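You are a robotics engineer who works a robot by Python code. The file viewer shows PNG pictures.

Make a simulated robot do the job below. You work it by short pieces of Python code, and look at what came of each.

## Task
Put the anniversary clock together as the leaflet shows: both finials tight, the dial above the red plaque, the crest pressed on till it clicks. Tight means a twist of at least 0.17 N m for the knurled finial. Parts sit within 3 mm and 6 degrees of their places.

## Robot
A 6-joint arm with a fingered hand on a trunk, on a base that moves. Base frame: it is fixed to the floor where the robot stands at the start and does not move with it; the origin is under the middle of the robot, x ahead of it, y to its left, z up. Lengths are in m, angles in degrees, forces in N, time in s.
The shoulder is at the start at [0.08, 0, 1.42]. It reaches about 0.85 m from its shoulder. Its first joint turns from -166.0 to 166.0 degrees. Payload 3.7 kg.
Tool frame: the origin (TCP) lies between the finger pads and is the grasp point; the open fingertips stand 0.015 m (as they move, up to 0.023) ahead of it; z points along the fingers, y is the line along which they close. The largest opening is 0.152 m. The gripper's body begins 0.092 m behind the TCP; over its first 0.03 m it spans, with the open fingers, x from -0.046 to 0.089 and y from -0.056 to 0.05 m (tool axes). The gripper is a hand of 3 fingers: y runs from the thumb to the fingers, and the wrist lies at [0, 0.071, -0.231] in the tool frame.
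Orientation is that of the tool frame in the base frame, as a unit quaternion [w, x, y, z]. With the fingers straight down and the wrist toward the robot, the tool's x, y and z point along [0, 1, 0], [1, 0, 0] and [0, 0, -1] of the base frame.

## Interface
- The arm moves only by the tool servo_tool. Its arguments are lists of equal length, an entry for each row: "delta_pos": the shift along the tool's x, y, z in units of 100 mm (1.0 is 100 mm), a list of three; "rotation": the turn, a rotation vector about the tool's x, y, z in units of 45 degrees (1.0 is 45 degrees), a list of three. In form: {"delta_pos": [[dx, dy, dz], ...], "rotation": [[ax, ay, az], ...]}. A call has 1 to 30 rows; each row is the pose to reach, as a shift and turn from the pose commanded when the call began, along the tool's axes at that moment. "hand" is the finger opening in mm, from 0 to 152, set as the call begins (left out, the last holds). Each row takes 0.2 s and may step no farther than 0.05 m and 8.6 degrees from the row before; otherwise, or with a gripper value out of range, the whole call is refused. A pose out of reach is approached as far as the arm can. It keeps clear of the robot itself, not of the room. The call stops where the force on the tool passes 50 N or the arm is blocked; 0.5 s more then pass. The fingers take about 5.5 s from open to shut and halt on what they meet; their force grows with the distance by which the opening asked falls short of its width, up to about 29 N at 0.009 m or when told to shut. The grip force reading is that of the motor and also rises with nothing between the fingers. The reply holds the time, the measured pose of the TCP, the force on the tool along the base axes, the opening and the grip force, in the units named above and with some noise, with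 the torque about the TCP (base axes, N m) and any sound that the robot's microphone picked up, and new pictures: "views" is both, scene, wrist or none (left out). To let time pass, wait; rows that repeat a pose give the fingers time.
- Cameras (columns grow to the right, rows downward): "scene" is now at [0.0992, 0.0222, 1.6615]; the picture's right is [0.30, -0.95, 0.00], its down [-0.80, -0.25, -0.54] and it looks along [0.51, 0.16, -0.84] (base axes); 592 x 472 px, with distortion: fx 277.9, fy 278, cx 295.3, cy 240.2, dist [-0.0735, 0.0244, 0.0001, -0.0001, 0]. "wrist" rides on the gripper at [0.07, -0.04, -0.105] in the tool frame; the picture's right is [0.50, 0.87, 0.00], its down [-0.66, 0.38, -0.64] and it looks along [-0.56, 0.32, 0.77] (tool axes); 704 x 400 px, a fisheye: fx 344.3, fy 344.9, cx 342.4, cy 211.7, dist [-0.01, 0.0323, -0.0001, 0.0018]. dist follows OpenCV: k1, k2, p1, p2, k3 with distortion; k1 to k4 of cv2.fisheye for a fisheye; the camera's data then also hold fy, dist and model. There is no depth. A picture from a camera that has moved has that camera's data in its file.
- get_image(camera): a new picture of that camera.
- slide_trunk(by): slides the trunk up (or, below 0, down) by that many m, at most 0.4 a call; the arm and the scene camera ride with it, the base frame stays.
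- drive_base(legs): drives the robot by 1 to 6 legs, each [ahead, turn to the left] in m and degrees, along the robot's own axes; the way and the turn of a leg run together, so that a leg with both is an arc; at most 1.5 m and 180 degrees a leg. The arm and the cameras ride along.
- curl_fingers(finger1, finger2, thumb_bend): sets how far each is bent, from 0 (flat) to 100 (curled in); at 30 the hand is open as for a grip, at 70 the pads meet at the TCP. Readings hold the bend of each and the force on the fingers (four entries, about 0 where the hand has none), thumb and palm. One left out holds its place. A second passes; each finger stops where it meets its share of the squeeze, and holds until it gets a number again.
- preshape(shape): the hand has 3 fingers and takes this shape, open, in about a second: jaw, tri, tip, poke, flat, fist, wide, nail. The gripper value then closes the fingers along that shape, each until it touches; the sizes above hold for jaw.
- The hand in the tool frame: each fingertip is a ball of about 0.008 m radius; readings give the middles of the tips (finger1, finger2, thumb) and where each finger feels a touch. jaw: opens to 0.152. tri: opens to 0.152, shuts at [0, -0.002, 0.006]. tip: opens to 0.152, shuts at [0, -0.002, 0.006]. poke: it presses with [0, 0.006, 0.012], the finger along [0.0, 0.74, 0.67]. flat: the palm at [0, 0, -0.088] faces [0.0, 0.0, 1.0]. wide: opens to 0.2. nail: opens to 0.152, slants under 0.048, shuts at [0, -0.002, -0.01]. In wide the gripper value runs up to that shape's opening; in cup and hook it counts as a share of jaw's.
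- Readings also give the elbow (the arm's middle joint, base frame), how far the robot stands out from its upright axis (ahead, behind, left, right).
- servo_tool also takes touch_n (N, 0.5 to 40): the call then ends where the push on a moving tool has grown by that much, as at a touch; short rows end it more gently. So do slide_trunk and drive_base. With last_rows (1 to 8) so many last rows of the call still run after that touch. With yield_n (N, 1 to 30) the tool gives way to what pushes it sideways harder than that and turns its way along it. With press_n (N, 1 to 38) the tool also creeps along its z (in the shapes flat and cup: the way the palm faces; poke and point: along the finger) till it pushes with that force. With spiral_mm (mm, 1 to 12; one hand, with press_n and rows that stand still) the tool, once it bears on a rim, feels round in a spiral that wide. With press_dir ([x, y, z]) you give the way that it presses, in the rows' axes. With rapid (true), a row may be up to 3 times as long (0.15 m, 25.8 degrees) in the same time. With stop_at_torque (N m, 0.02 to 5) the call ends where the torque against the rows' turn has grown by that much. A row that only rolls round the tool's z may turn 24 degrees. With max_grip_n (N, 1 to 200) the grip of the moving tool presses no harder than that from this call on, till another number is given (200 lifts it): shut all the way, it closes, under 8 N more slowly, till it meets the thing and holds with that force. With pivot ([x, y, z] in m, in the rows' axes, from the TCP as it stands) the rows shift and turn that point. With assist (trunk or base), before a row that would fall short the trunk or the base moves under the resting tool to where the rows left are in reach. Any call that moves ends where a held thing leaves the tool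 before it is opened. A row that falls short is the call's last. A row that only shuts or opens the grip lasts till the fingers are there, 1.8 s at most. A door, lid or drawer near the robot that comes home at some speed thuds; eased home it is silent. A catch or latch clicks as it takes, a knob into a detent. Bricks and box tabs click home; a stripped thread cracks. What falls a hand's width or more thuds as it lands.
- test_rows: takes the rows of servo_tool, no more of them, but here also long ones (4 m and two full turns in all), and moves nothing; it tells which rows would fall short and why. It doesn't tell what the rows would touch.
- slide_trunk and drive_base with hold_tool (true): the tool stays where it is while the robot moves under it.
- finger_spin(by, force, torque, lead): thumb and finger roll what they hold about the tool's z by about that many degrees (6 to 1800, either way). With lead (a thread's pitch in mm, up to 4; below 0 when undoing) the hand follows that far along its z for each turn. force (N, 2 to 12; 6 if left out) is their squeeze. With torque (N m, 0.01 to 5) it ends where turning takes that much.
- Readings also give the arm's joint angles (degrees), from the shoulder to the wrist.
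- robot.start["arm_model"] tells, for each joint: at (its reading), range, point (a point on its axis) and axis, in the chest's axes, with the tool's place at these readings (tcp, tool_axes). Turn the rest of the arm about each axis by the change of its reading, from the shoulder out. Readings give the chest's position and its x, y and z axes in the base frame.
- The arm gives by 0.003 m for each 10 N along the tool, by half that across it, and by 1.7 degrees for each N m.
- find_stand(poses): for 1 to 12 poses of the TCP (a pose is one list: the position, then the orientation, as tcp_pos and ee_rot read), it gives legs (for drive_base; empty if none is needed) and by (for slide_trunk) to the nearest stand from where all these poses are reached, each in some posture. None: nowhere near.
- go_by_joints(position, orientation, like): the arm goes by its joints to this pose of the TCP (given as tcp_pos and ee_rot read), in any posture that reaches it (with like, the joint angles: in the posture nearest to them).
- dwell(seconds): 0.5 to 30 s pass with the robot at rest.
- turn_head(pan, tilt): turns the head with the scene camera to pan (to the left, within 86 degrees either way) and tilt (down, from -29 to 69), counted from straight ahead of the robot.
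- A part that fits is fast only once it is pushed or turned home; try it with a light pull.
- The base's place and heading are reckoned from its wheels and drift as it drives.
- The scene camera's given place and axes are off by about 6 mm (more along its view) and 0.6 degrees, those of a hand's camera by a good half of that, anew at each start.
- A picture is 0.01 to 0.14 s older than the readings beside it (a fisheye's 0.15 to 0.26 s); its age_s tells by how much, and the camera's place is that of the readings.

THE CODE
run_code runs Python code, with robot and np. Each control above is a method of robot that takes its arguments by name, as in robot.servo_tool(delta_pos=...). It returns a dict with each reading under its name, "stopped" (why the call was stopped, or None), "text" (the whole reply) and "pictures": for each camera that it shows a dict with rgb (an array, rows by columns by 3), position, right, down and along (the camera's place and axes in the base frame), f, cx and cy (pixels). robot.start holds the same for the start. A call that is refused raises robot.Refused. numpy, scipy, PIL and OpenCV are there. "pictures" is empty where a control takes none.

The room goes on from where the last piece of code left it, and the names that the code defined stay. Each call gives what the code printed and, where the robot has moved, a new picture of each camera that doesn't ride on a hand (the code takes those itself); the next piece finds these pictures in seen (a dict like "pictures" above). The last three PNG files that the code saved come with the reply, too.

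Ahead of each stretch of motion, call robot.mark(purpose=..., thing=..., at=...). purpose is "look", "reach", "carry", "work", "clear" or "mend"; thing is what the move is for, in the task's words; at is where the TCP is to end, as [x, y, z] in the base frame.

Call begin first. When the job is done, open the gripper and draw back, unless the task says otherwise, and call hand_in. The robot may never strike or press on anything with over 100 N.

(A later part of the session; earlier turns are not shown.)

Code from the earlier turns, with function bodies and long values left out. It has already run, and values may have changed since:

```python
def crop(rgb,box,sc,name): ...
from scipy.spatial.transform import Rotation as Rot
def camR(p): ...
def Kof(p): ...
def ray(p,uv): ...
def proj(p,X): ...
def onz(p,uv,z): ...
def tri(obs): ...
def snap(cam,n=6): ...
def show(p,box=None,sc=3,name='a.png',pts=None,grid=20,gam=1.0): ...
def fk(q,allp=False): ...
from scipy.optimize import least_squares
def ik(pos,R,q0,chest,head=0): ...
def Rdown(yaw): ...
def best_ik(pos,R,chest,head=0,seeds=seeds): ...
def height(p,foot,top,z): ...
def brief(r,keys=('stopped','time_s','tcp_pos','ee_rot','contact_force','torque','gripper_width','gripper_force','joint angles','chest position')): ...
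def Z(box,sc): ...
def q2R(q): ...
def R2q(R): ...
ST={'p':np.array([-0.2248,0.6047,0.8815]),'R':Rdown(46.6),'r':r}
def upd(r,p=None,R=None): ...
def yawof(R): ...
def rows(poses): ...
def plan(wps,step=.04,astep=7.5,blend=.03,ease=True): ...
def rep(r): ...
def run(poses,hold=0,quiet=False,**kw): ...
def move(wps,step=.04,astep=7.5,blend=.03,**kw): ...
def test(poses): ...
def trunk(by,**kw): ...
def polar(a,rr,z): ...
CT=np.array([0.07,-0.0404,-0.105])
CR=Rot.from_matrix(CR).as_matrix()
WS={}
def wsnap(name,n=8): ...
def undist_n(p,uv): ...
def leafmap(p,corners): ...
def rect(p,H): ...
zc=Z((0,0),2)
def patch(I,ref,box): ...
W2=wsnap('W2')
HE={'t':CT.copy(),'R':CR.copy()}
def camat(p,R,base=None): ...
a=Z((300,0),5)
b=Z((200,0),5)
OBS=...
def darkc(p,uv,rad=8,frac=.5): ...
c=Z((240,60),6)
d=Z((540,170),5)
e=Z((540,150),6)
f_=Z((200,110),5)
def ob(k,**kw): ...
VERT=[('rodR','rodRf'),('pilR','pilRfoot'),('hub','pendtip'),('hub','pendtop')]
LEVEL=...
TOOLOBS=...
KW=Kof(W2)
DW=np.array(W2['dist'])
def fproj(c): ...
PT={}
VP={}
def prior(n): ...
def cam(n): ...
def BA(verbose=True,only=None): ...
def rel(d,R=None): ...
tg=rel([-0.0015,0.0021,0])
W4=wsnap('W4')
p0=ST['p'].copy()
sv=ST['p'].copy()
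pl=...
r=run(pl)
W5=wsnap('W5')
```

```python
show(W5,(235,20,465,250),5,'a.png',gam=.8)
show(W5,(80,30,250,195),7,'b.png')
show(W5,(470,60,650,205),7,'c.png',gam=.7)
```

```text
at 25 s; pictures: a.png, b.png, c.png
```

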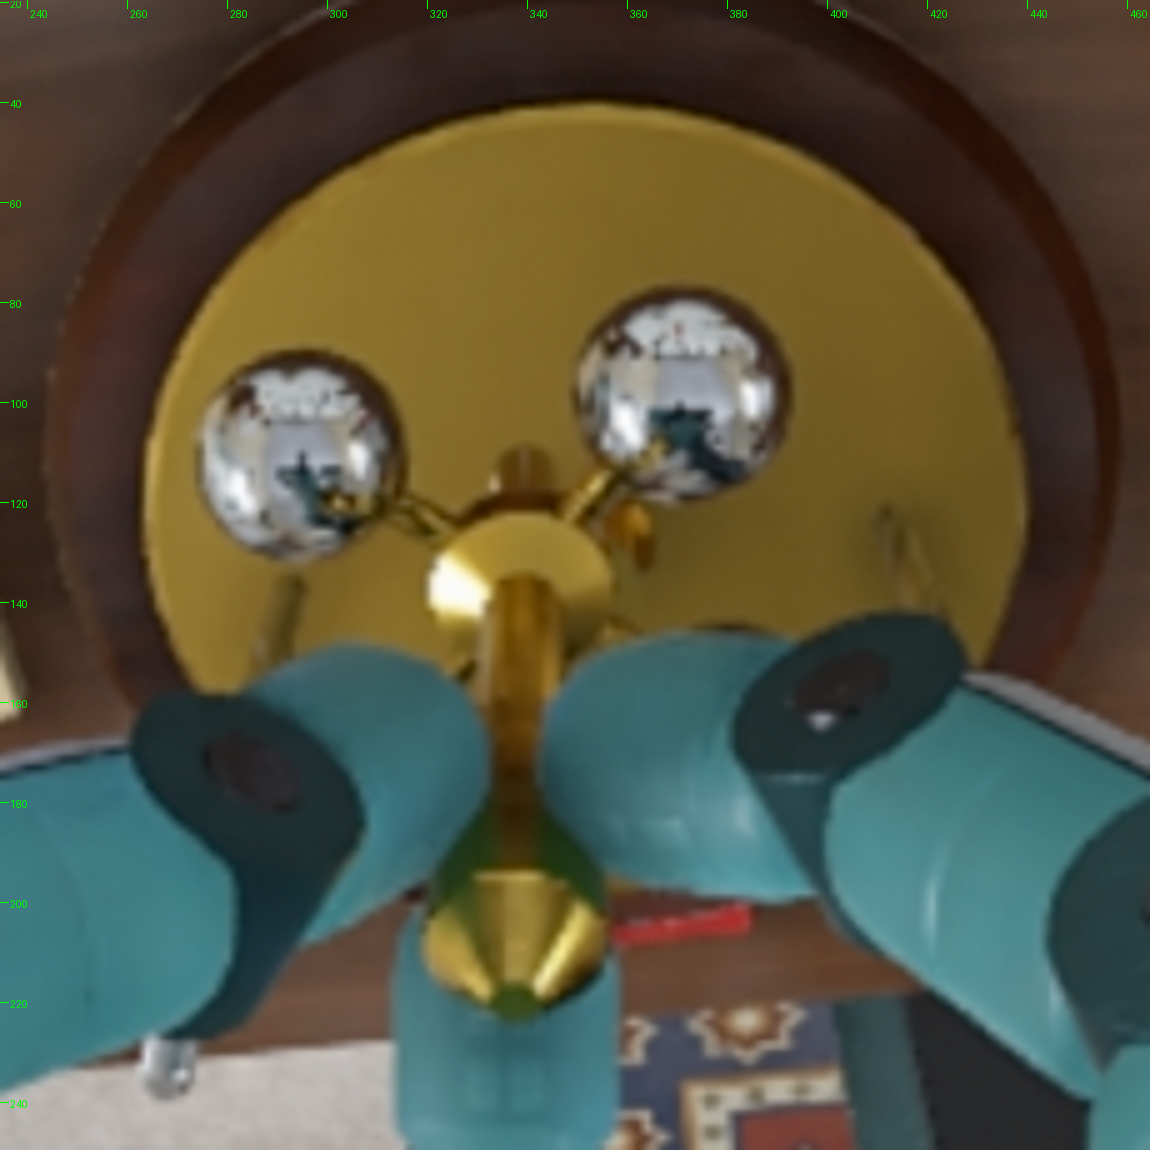

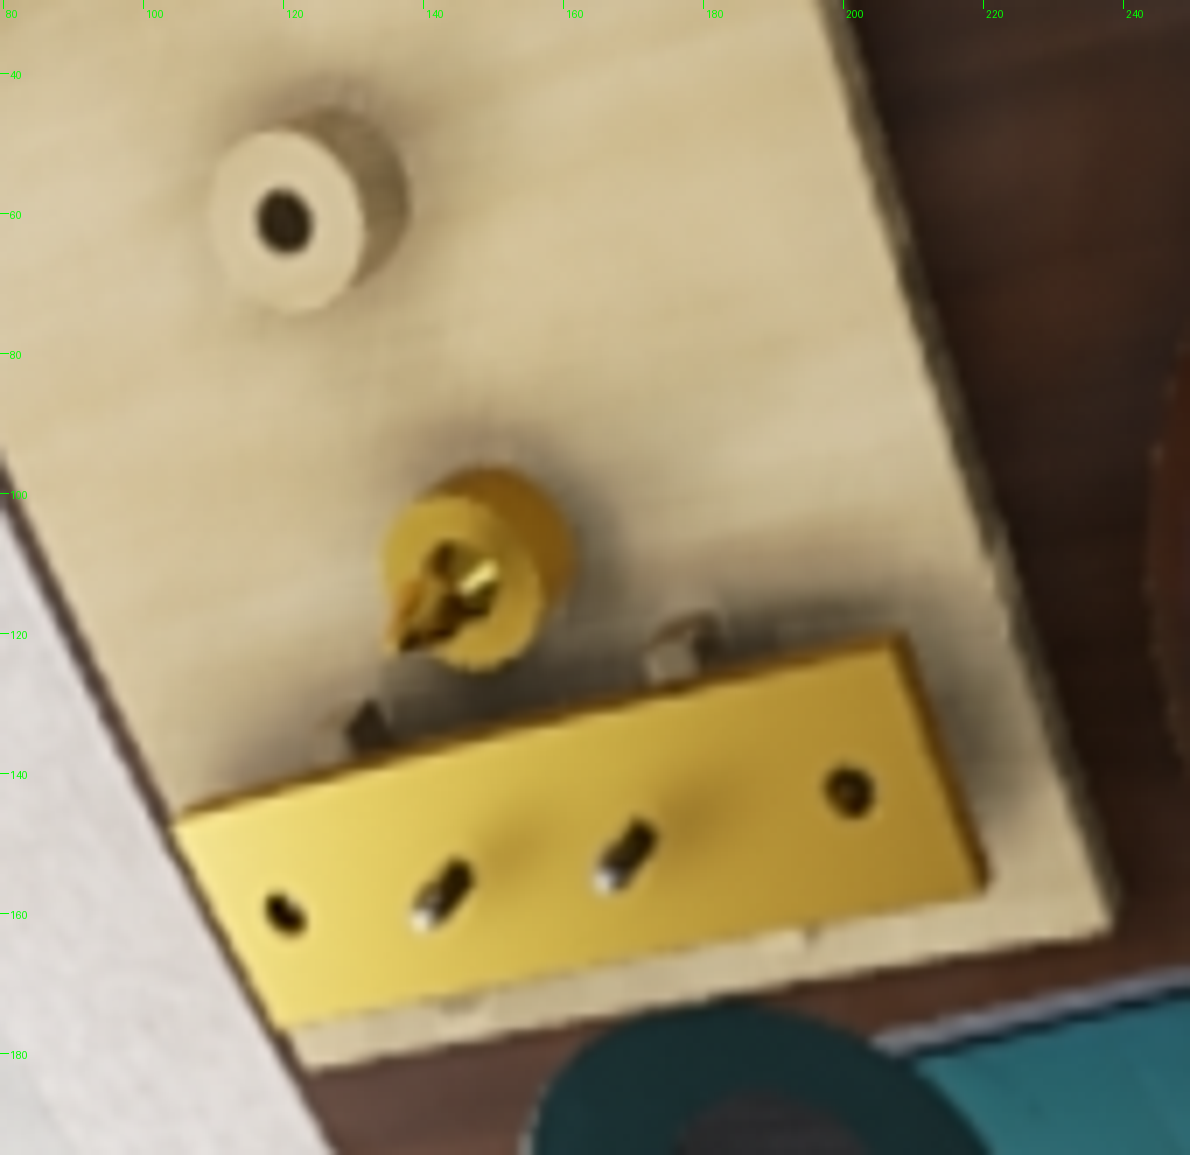

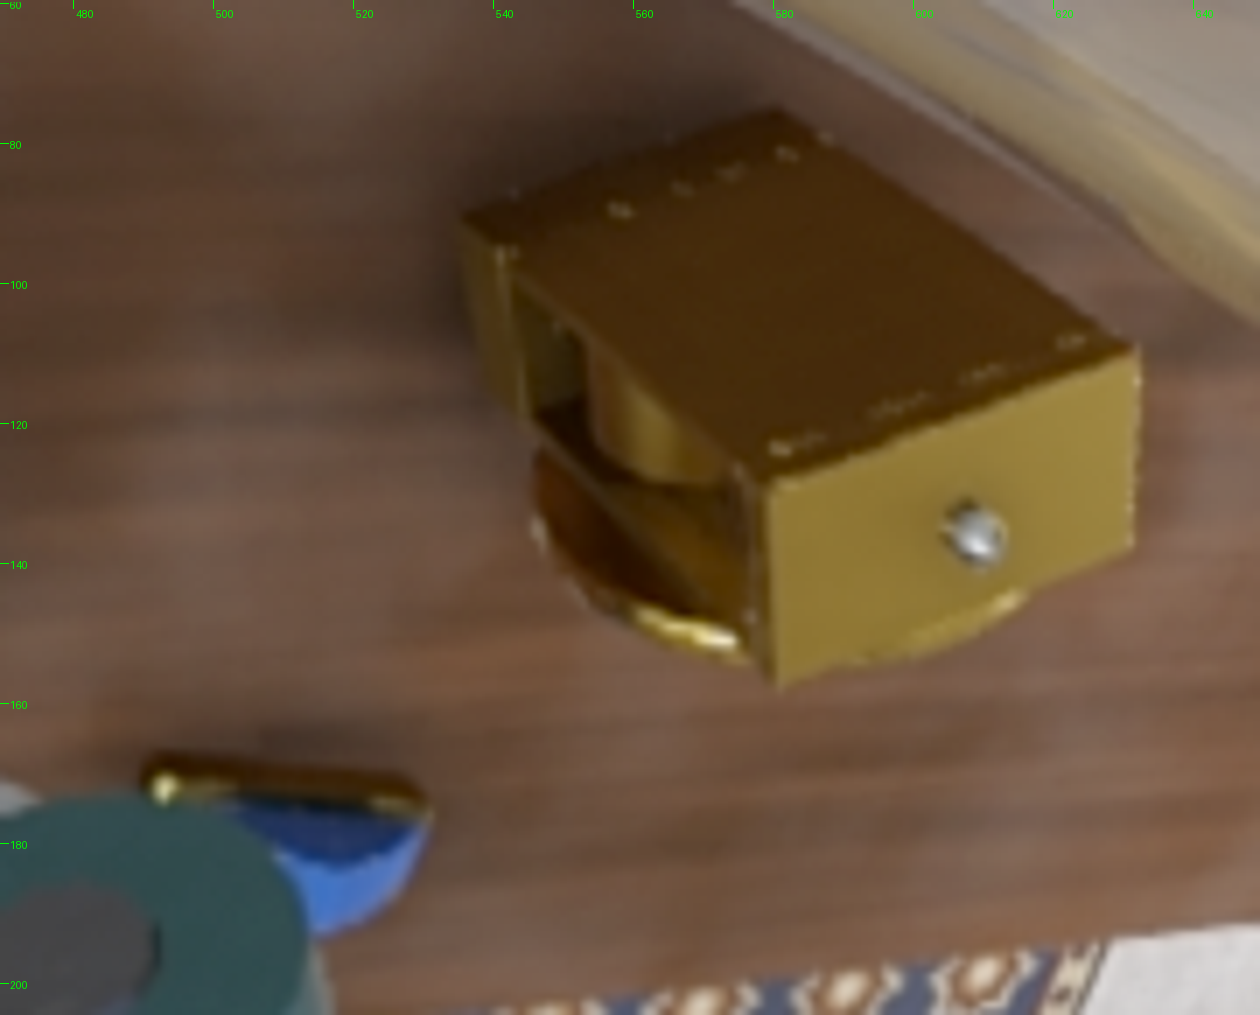

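```python
g5=Z((235,20),5);h5=Z((80,30),7);i5=Z((470,60),7)
ob('holeL',W5=h5(285,914));ob('holeR',W5=h5(850,792));ob('tray1',W5=h5(305,1075));ob('tray2',W5=h5(1113,932));ob('plBL',W5=h5(170,826));ob('plFL',W5=h5(277,1030))
ob('finN',W5=h5(462,582));ob('rodRf',W5=g5(888,518));ob('movpin',W2=e(906,484),W5=i5(982,540))
ob('movTFL',W2=e(776,552),W5=i5(778,687));ob('movTBL',W2=e(806,450),W5=i5(772,492));ob('movBBL',W2=e(590,192),W5=i5(461,217));ob('movBBR',W2=e(762,137),W5=i5(778,104))
ob('rodL',W5=g5(167,1074));ob('rodLf',W5=g5(291,588))
VERT+=[('movTBL','movBBL'),('rodL','rodLf')];LEVEL+=[('movTFL','movTBL'),('movBBL','movBBR'),('rodL','rodR'),('rodLf','rodRf')]
BA()
rl=onz(cam('W5'),OBS['rodL']['W5'],PT['rodR'][2]);rlf=onz(cam('W5'),OBS['rodLf']['W5'],PT['rodRf'][2]);print(rl,rlf)
mid=(rl+PT['rodR'])/2;print(mid,[onz(cam('W3'),OBS['sock']['W3'],z) for z in(.824,.826,.828)])
def rebase(n):
    ST['p']=VP[n][0].copy() if n in VP else WS[n]['tp'].copy()
```

```text
HE [ 0.16  3.64  1.23 -0.21 -0.13 -0.03] sd [1.15 0.77 1.77 0.16 0.16 0.17] rms 0.35
W1 [0.6841 0.4836 1.0124] -cmd(mm) [-0.5  1.1  0.2] [0.09 0.19 0.55]
W2 [0.7063 0.4041 0.9437] -cmd(mm) [ 0.8 -0.2 -1. ] [-0.01 -0.02  0.01]
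W3 [0.6997 0.4066 0.8682] -cmd(mm) [-0.3 -1.4  0.5] [-0.08 -0.07 -0.16]
W5 [0.6138 0.2337 0.96  ] -cmd(mm) [-1.2  0.7 -0. ] [ 0.01 -0.01 -0.14]
ballA [0.7154 0.4274 0.8187] maxres 0.8
ballB [0.7153 0.3905 0.8187] maxres 1.0
ballC [0.6785 0.4274 0.8187] maxres 0.2
ballD [0.6779 0.3907 0.8186] maxres 0.0
hub [0.6973 0.4092 0.8174] maxres 0.6
pilR [0.7475 0.3543 0.8878] maxres 0.6
pilRfoot [0.7476 0.3543 0.7876] maxres 0.2
pendtop [0.6973 0.409  0.8728] maxres 1.1
finN [0.6426 0.4123 0.7994] maxres 0.7
holeL [0.6117 0.472  0.8021] maxres 0.8
rodR [0.5569 0.1906 0.9272] maxres 0.3
movpin [0.535  0.0346 0.8615] maxres 0.5
tray1 [0.5808 0.5066 0.7858] maxres 0.4
pilL [0.7631 0.4424 0.8878] maxres 0.1
holeR [0.5945 0.3739 0.8021] maxres 0.3
rodRf [0.5569 0.1906 0.8112] maxres 0.5
tray2 [0.5548 0.3582 0.7858] maxres 0.2
plBL [0.6326 0.4814 0.8021] maxres 0.4
plFL [0.5961 0.4879 0.8021] maxres 0.3
pendtip [0.6972 0.4088 0.8802] maxres 0.2
movTFL [0.5176 0.0587 0.8568] maxres 0.8
movTBL [0.5447 0.063  0.8568] maxres 1.6
movBBL [0.5448 0.063  0.7779] maxres 0.7
movBBR [0.553  0.0108 0.7779] maxres 0.3
[0.5749 0.2875 0.9272] [0.5741 0.288  0.8112]
[0.5659 0.2391 0.9272] [array([0.5679, 0.2413, 0.824 ]), array([0.5707, 0.2433, 0.826 ]), array([0.5735, 0.2453, 0.828 ])]
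at 25 s; pictures: none, as the robot has not moved
```

```python
rebase('W5')
r=move([([0.566,0.2395,0.938],Rdown(-138))],step=.02)
W6=wsnap('W6')
show(W6,None,2,'w.png',grid=50)
show(W6,(235,20,465,170),6,'a.png',gam=.8)
```

```text
t=26.7 stop=None p=[0.5671, 0.2415, 0.9387] cmd=[0.566  0.2395 0.938 ] yaw=-137.8 z=[ 0.0006  0.0063 -1.    ] F=[-0.3, 0.3, -1.9] T=[0.01, 0.02, -0.04] w=0.0096 g=12.6 ff=[10.2, 10.9, 0.0, 0.1, 10.6, 0.1] q=[64.6, 0.2, 0.0, 124.9, 34.7, -100.3, 133.9] chest=1.3895
   > touch: [[0.0061, 0.0041, 0.0047], [-0.0068, 0.0034, 0.0064], [-0.0003, -0.0042, 0.006]]
   > joints allow a turn about the tool's z of: [40.0, -20.0]
W6 tcp by cam [0.5668 0.2403 0.9386] yaw -137.80 [ 0.0001  0.0054 -1.    ]
at 27 s; pictures: scene, w.png, a.png
```

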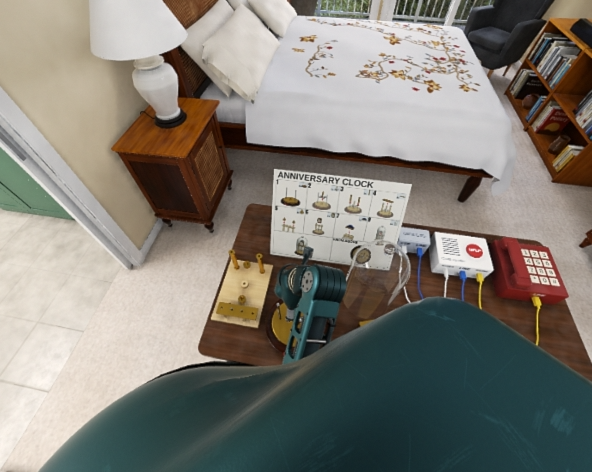

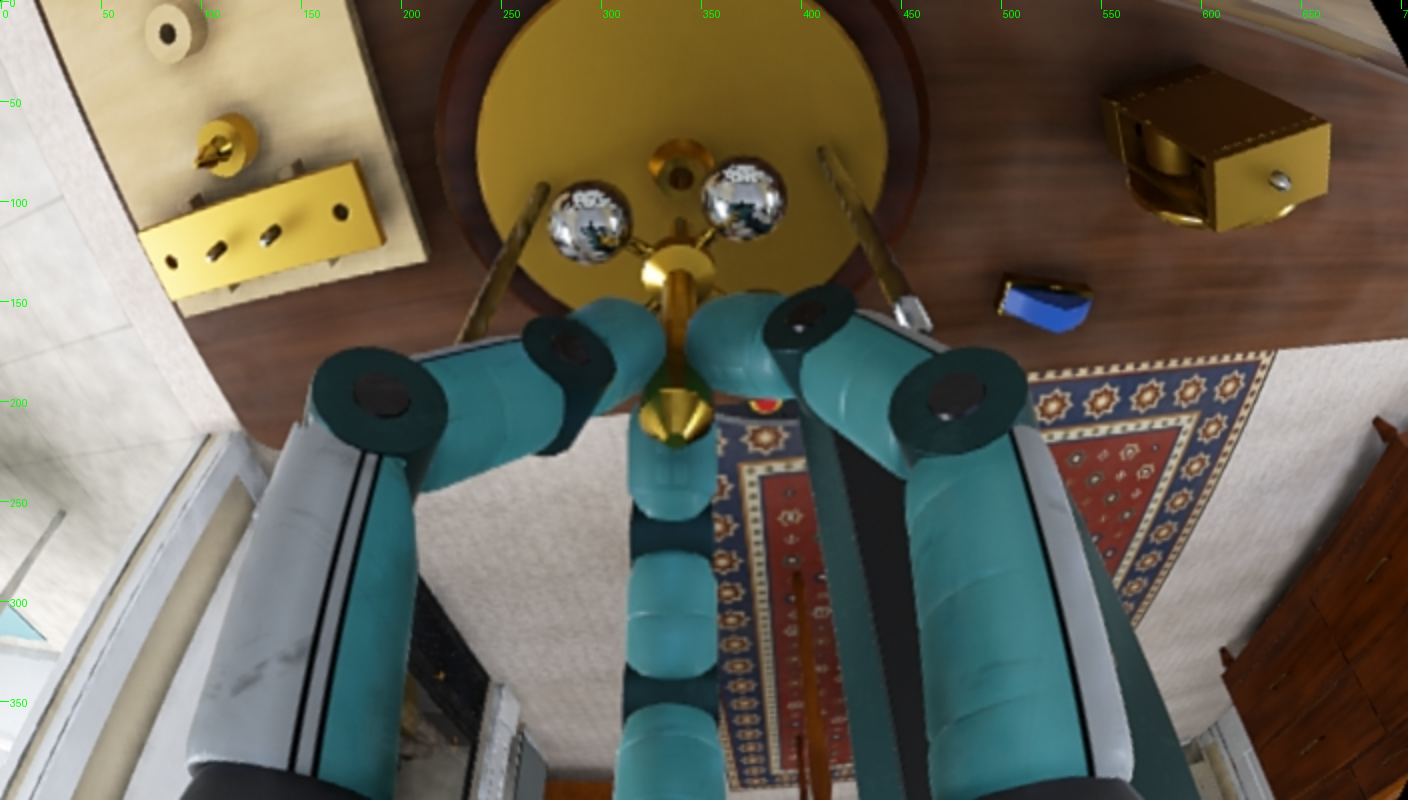

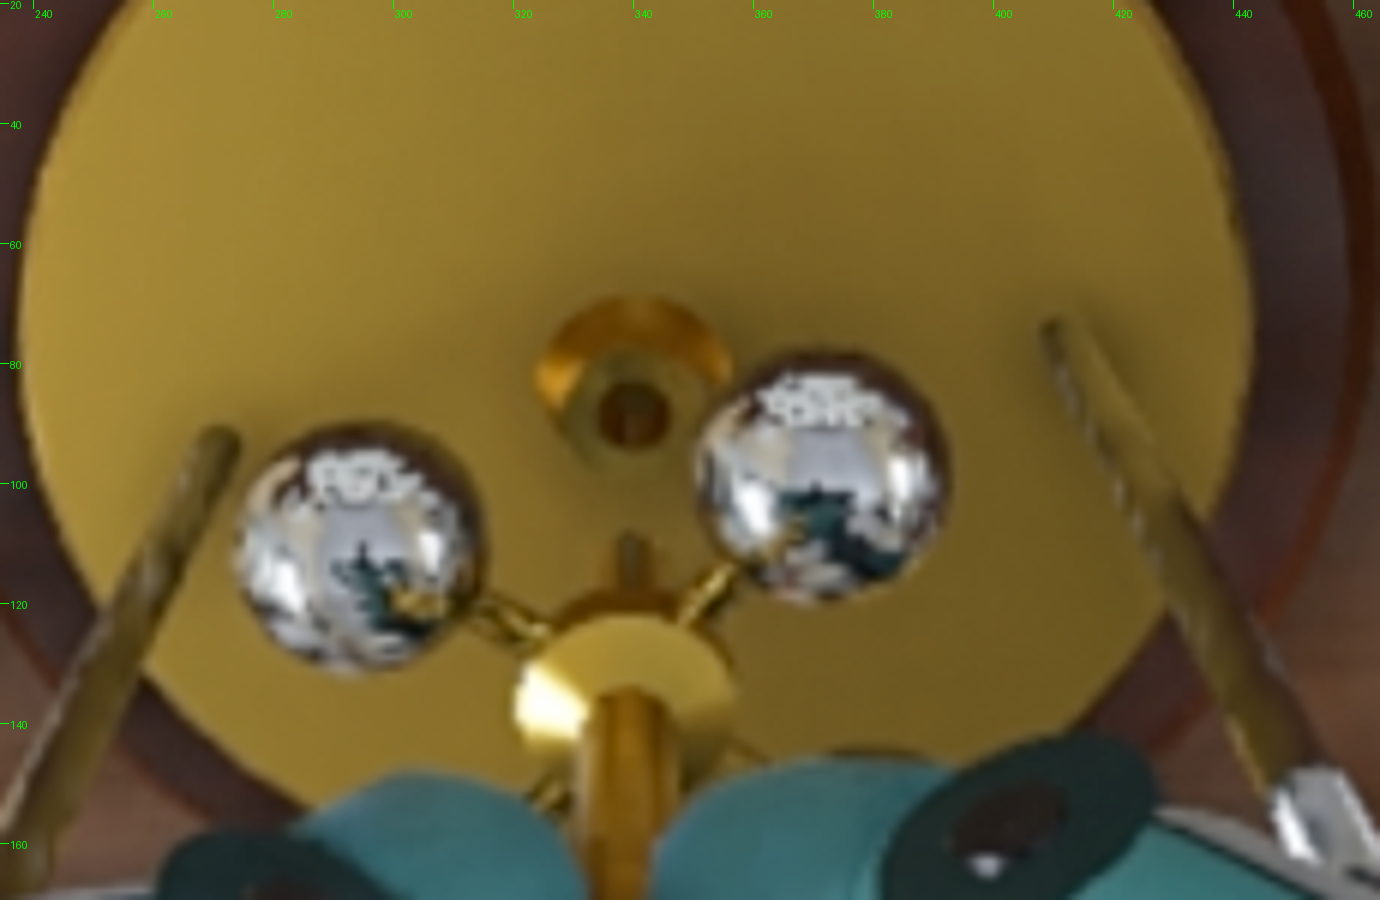

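```python
g6=Z((235,20),6)
ob('sock',W6=g6(634,416));ob('rodLf',W6=g6(218,444));ob('rodRf',W6=g6(1060,334))
ob('holeL',W6=darkc(W6,zc(171,262),7));ob('holeR',W6=darkc(W6,zc(341,212),7))
ob('boss',W5=darkc(W5,h5(285,221),8),W6=darkc(W6,zc(167,34),8))
show(W6,(485,20,675,180),7,'c.png',gam=.7)
show(W6,(60,40,230,170),7,'b.png')
show(W6,(310,60,370,145),12,'a.png',gam=.7)
BA(only=['W6','sock','rodL','rodR','rodLf','rodRf','boss','hub','holeL','holeR'])
tc=camat(np.zeros(3),np.eye(3))
for z in(.07,.075,.08): print(z,onz(tc,(339.5,113),z))
print(onz(tc,g5(517,1001),0.8674-PT['pendtip'][2]),onz(tc,g6(360,546),0.8674-PT['ballA'][2]),onz(tc,g6(823,475),0.8674-PT['ballA'][2]))
```

```text
HE [ 0.11  3.43  1.35 -0.26 -0.05 -0.04] sd [1.14 0.75 1.77 0.16 0.14 0.15] rms 0.33
W6 [0.566  0.2399 0.9381] -cmd(mm) [0.  0.4 0.1] [-0.05  0.04 -0.04]
hub [0.6973 0.4091 0.8177] maxres 0.6
holeL [0.6117 0.4717 0.8025] maxres 0.8
rodR [0.5575 0.1906 0.9277] maxres 0.3
holeR [0.5945 0.3736 0.8025] maxres 0.3
rodRf [0.5576 0.1906 0.8119] maxres 0.5
sock [0.5654 0.2392 0.8226] maxres 0.0
rodLf [0.5746 0.288  0.8119] maxres 0.2
boss [0.6959 0.4091 0.7982] maxres 0.1
0.07 [0.0025 0.     0.07  ]
0.075 [0.0005 0.0011 0.075 ]
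0.08 [-0.0014  0.0022  0.08  ]
[-0.0006  0.0019 -0.013 ] [ 0.0015 -0.024   0.0485] [0.025  0.0047 0.0485]
at 27 s; pictures: c.png, b.png, a.png
```

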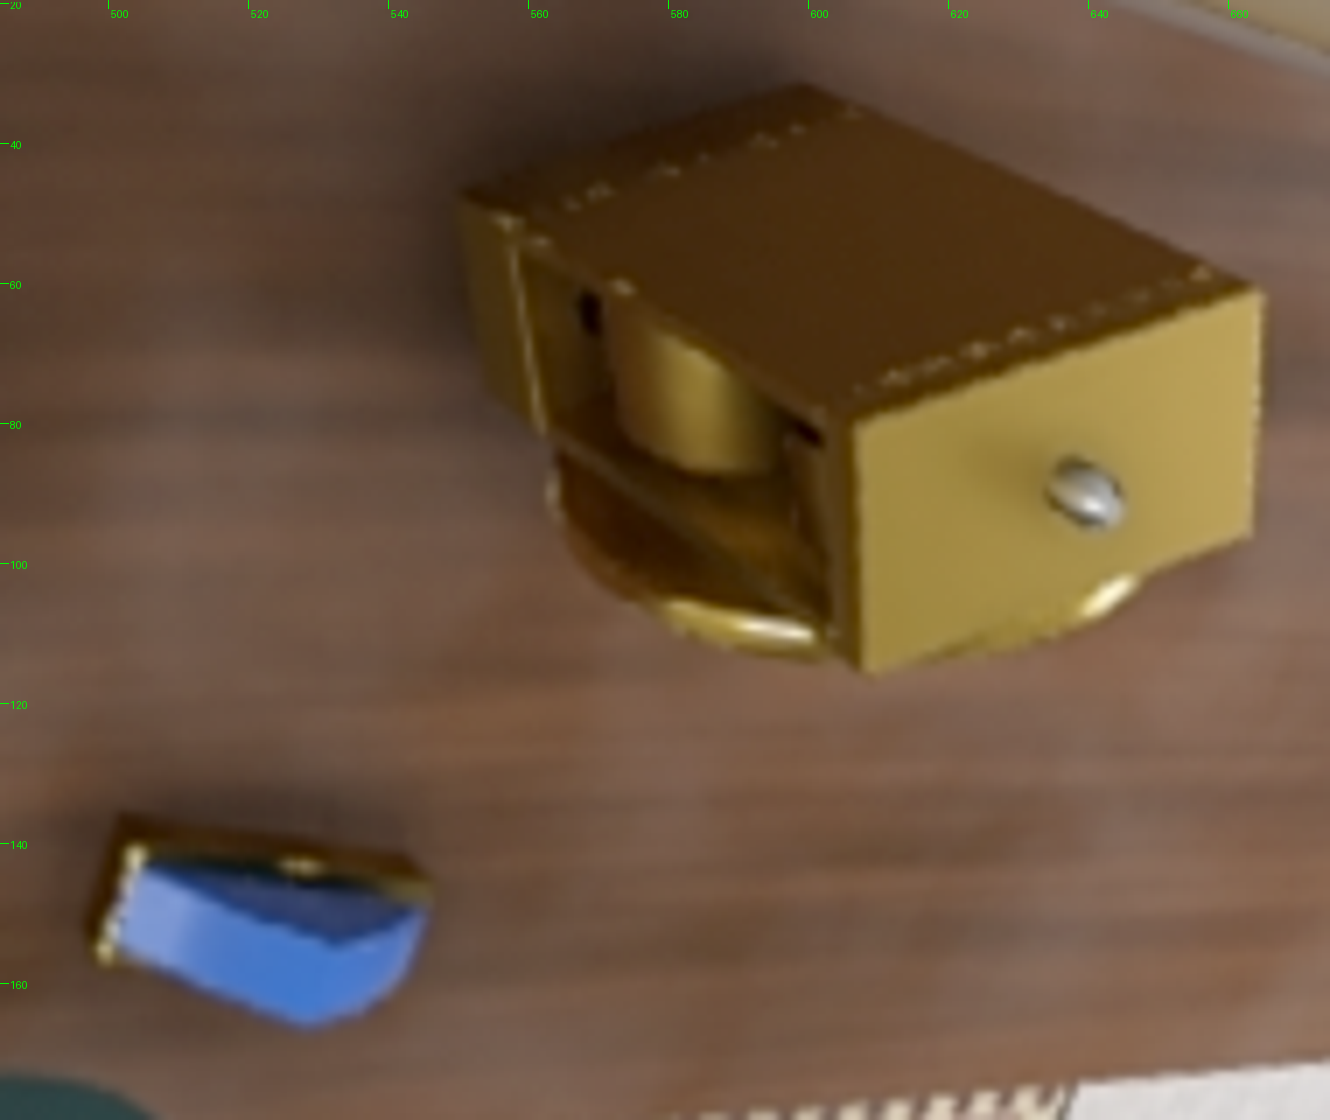

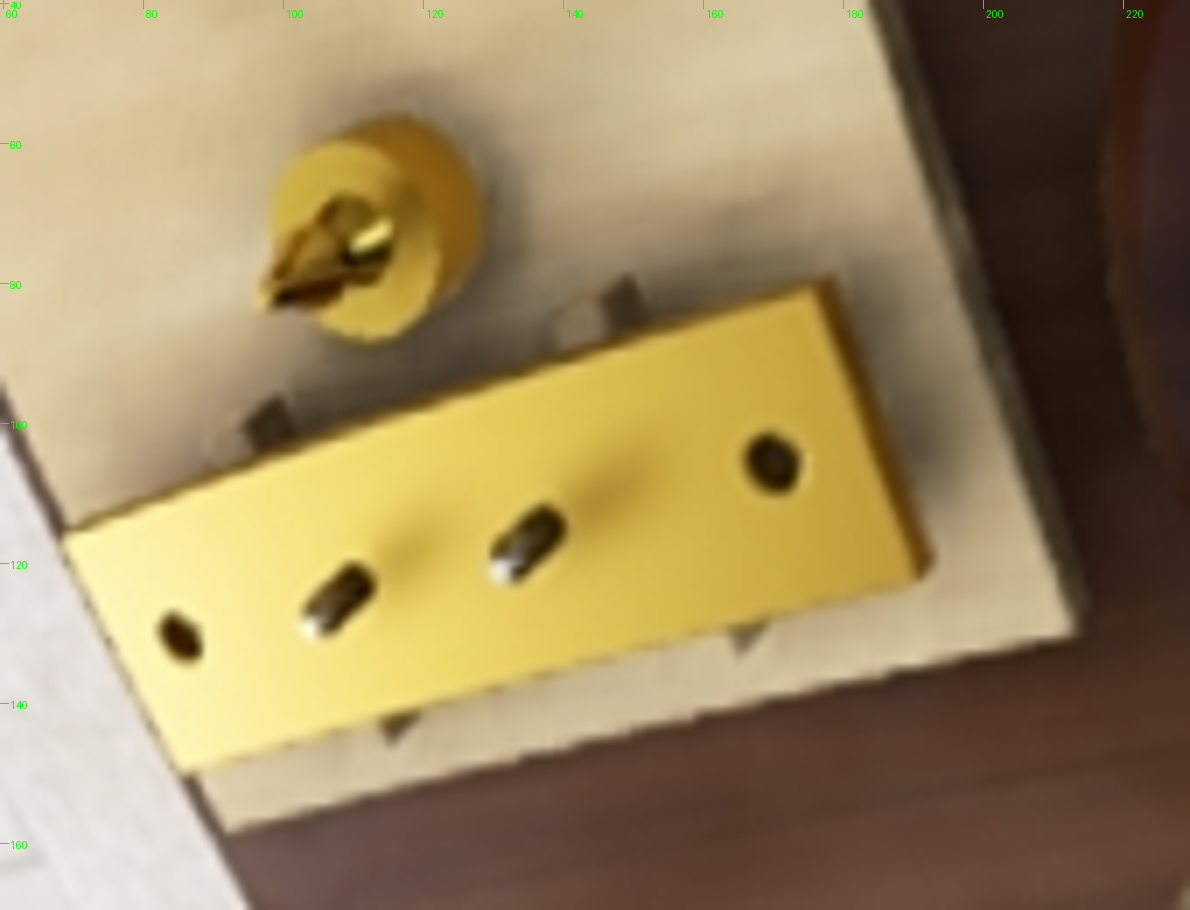

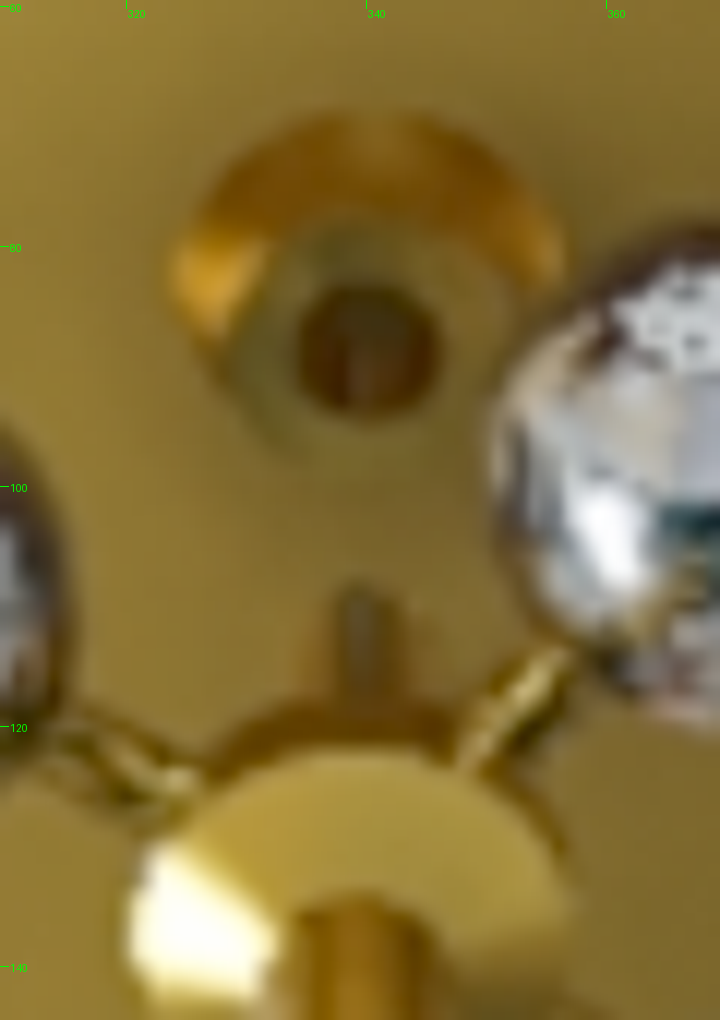

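```python
rebase('W6')
r=move([([0.5679,0.2394,0.925],Rdown(-138)),([0.5679,0.2394,0.906],Rdown(-138))],step=.012,blend=.005)
W7=wsnap('W7')
show(W7,None,2,'w.png',grid=50)
show(W7,(300,70,380,150),12,'a.png',gam=.7)
```

```text
t=28.0 stop=None p=[0.5699, 0.2394, 0.9084] cmd=[0.5679 0.2394 0.906 ] yaw=-137.8 z=[-0.002   0.0053 -1.    ] F=[-0.6, -0.4, -2.0] T=[-0.01, 0.02, -0.02] w=0.0096 g=12.0 ff=[10.1, 10.8, 0.1, 0.0, 10.5, 0.0] q=[64.7, -1.6, 0.0, 119.5, 34.2, -94.5, 129.8] chest=1.3895
   > touch: [[0.0056, 0.0044, 0.0053], [-0.0066, 0.0039, 0.0058], [-0.0006, -0.0049, 0.0063]]
   > joints allow a turn about the tool's z of: [40.0, -30.0]
W7 tcp by cam [0.5688 0.2397 0.908 ] yaw -137.76 [-0.0018  0.0037 -1.    ]
at 28 s; pictures: scene, w.png, a.png
```

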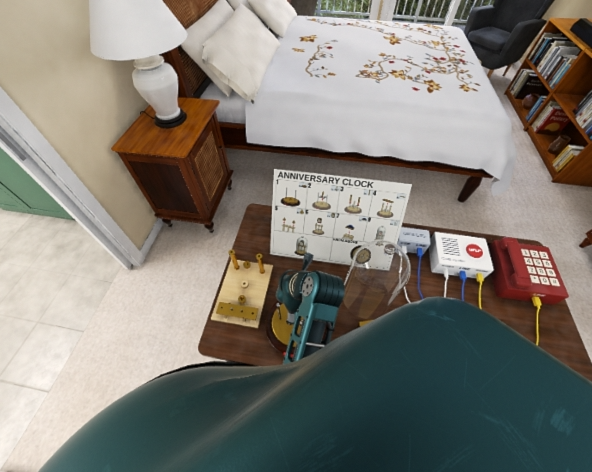

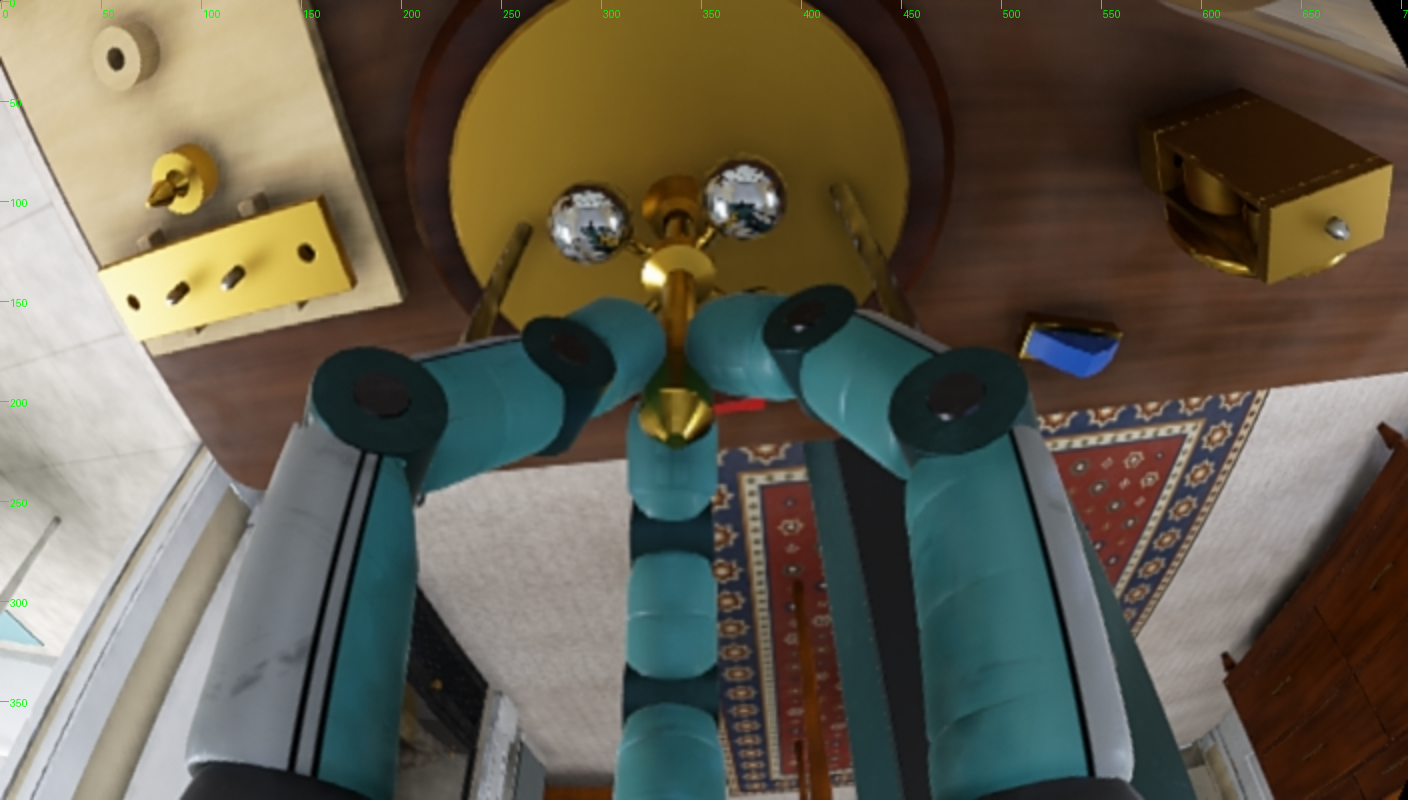

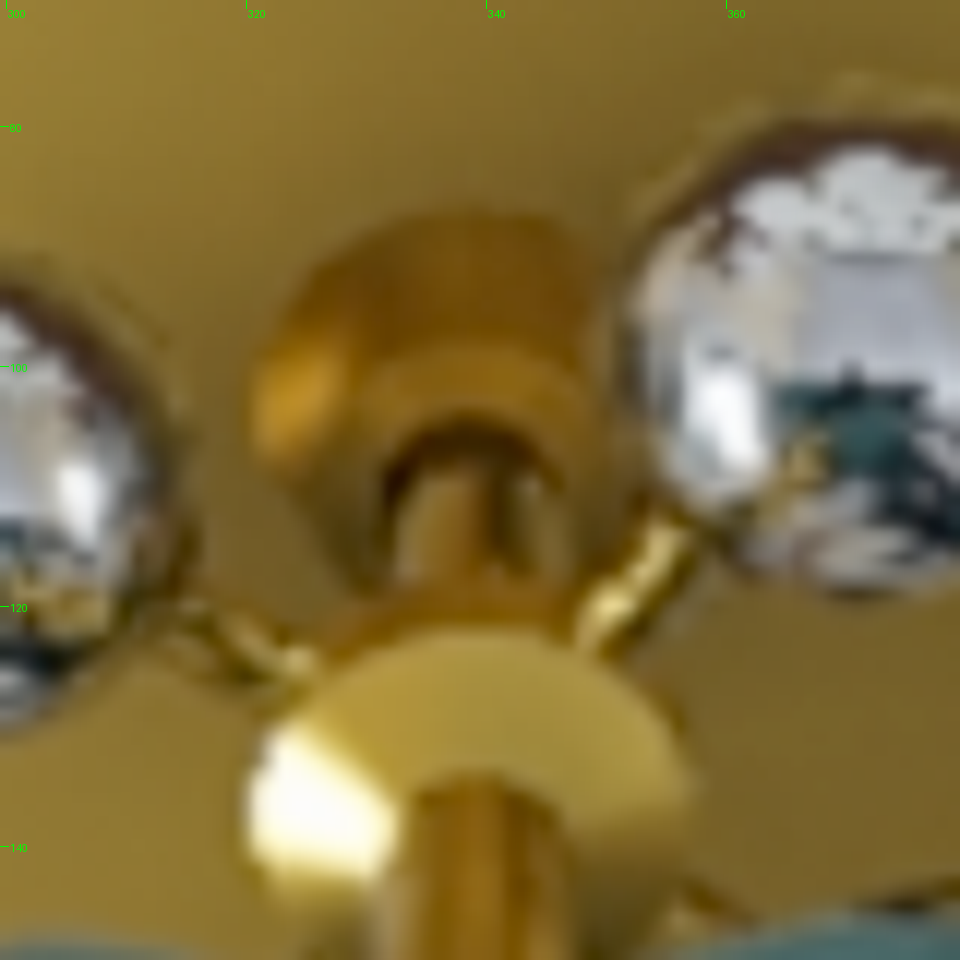

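```python
p0=ST['p'].copy()
pl=[(p0+[0.0001,0.0005,-z],ST['R']) for z in np.arange(.002,.0221,.002)]
r=run(pl,touch_n=3)
W8=wsnap('W8')
show(W8,(235,40,465,240),5,'a.png',gam=.8)
```

```text
t=30.6 stop=stopped in row 10: the force on the tool changed by as much as was asked; the commanded pose now lies on the row's line, as far along as the tool got p=[0.5686, 0.2411, 0.8907] cmd=[0.5686 0.2411 0.8907] yaw=-137.8 z=[-0.002   0.0053 -1.    ] F=[0.1, 0.2, -2.3] T=[0.0, 0.0, 0.02] w=0.0096 g=12.0 ff=[10.6, 11.4, 0.0, 0.0, 10.8, 0.1] q=[64.6, -2.7, 0.0, 116.7, 34.1, -91.3, 127.7] chest=1.3895
   > touch: [[0.0062, 0.0035, 0.0052], [-0.0067, 0.0038, 0.0051], [-0.0011, -0.0044, 0.0067]]
   > joints allow a turn about the tool's z of: [40.0, -40.0]
   > stopped in row 10: the force on the tool changed by as much as was asked; the commanded pose now lies on the row's line, as far along as the tool got
W8 tcp by cam [0.5678 0.2398 0.8905] yaw -137.77 [-0.0026  0.0042 -1.    ]
at 31 s; pictures: scene, a.png
```

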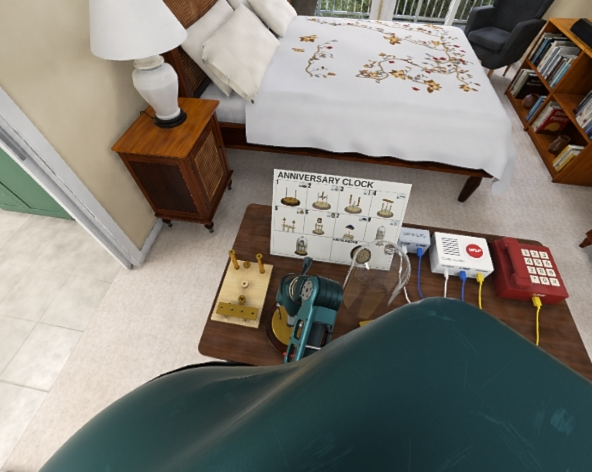

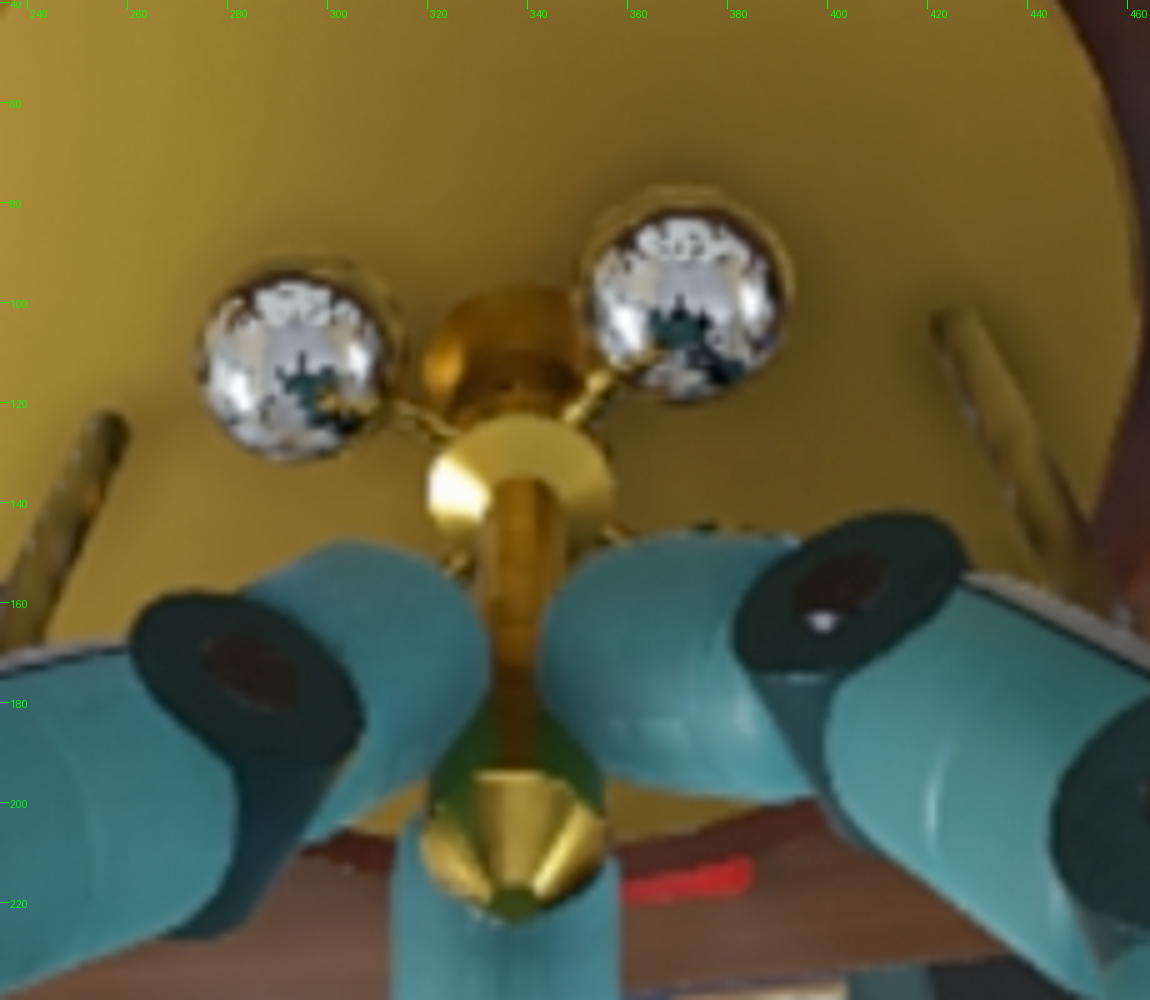

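```python
ST['p']=W8['tp'].copy();ST['R']=Rdown(-138)
robot.mark(purpose='clear',thing='pendulum',at=[0.568,0.24,0.955])
r=run([rel([0,0,0])],hand=30)
r=move([rel([0,0,.065])],step=.025)
W9=wsnap('W9')
show(W9,None,2,'w.png',grid=50)
robot.mark(purpose='reach',thing='first pillar',at=[0.7475,0.3543,0.863])
pl=plan([([0.62,0.275,0.965],Rdown(-136)),([0.7475,0.3543,0.95],Rdown(-130)),([0.7475,0.3543,0.915],Rdown(-130))],step=.035,blend=.025)
r=run(pl,hand=34)
W10=wsnap('W10')
show(W10,None,2,'a.png',grid=50)
```

```text
t=31.8 stop=None p=[0.5685, 0.241, 0.8906] cmd=[0.5678 0.2398 0.8905] yaw=-137.8 z=[-0.002   0.0053 -1.    ] F=[1.2, 0.4, 0.1] T=[0.02, 0.02, 0.0] w=0.03 g=0.1 ff=[0.0, 0.0, 0.0, 0.0, 0.0, 0.0] q=[64.6, -2.7, 0.0, 116.6, 34.1, -91.2, 127.6] chest=1.3895
   > mean force: [0.14, -0.23, -0.32]
   > joints allow a turn about the tool's z of: [40.0, -40.0]
t=32.9 stop=None p=[0.5683, 0.2407, 0.9553] cmd=[0.5678 0.2398 0.9555] yaw=-137.8 z=[-0.0002  0.0045 -1.    ] F=[-0.1, 0.3, 1.2] T=[-0.01, 0.01, -0.01] w=0.0299 g=0.1 ff=[0.1, 0.0, 0.0, 0.0, 0.0, 0.1] q=[64.6, 1.7, 0.0, 127.1, 35.2, -103.3, 136.0] chest=1.3895
   > joints allow a turn about the tool's z of: [40.0, -20.0]
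W9 tcp by cam [0.5684 0.2398 0.9549] yaw -137.77 [ 0.0018  0.0047 -1.    ]
t=35.2 stop=None p=[0.748, 0.3556, 0.9156] cmd=[0.7475 0.3543 0.915 ] yaw=-130.1 z=[ 0.0012 -0.0026 -1.    ] F=[0.1, 0.1, 0.0] T=[0.03, -0.01, 0.02] w=0.0327 g=0.1 ff=[0.0, 0.0, 0.1, 0.0, 0.1, 0.0] q=[43.4, 26.8, 0.0, 80.4, 28.3, -78.7, 134.9] chest=1.3895
   > joints allow a turn about the tool's z of: [30.0, -100.0]
W10 tcp by cam [0.7479 0.3536 0.913 ] yaw -130.22 [ 0.0018 -0.0038 -1.    ]
at 35 s; pictures: scene, w.png, a.png
```

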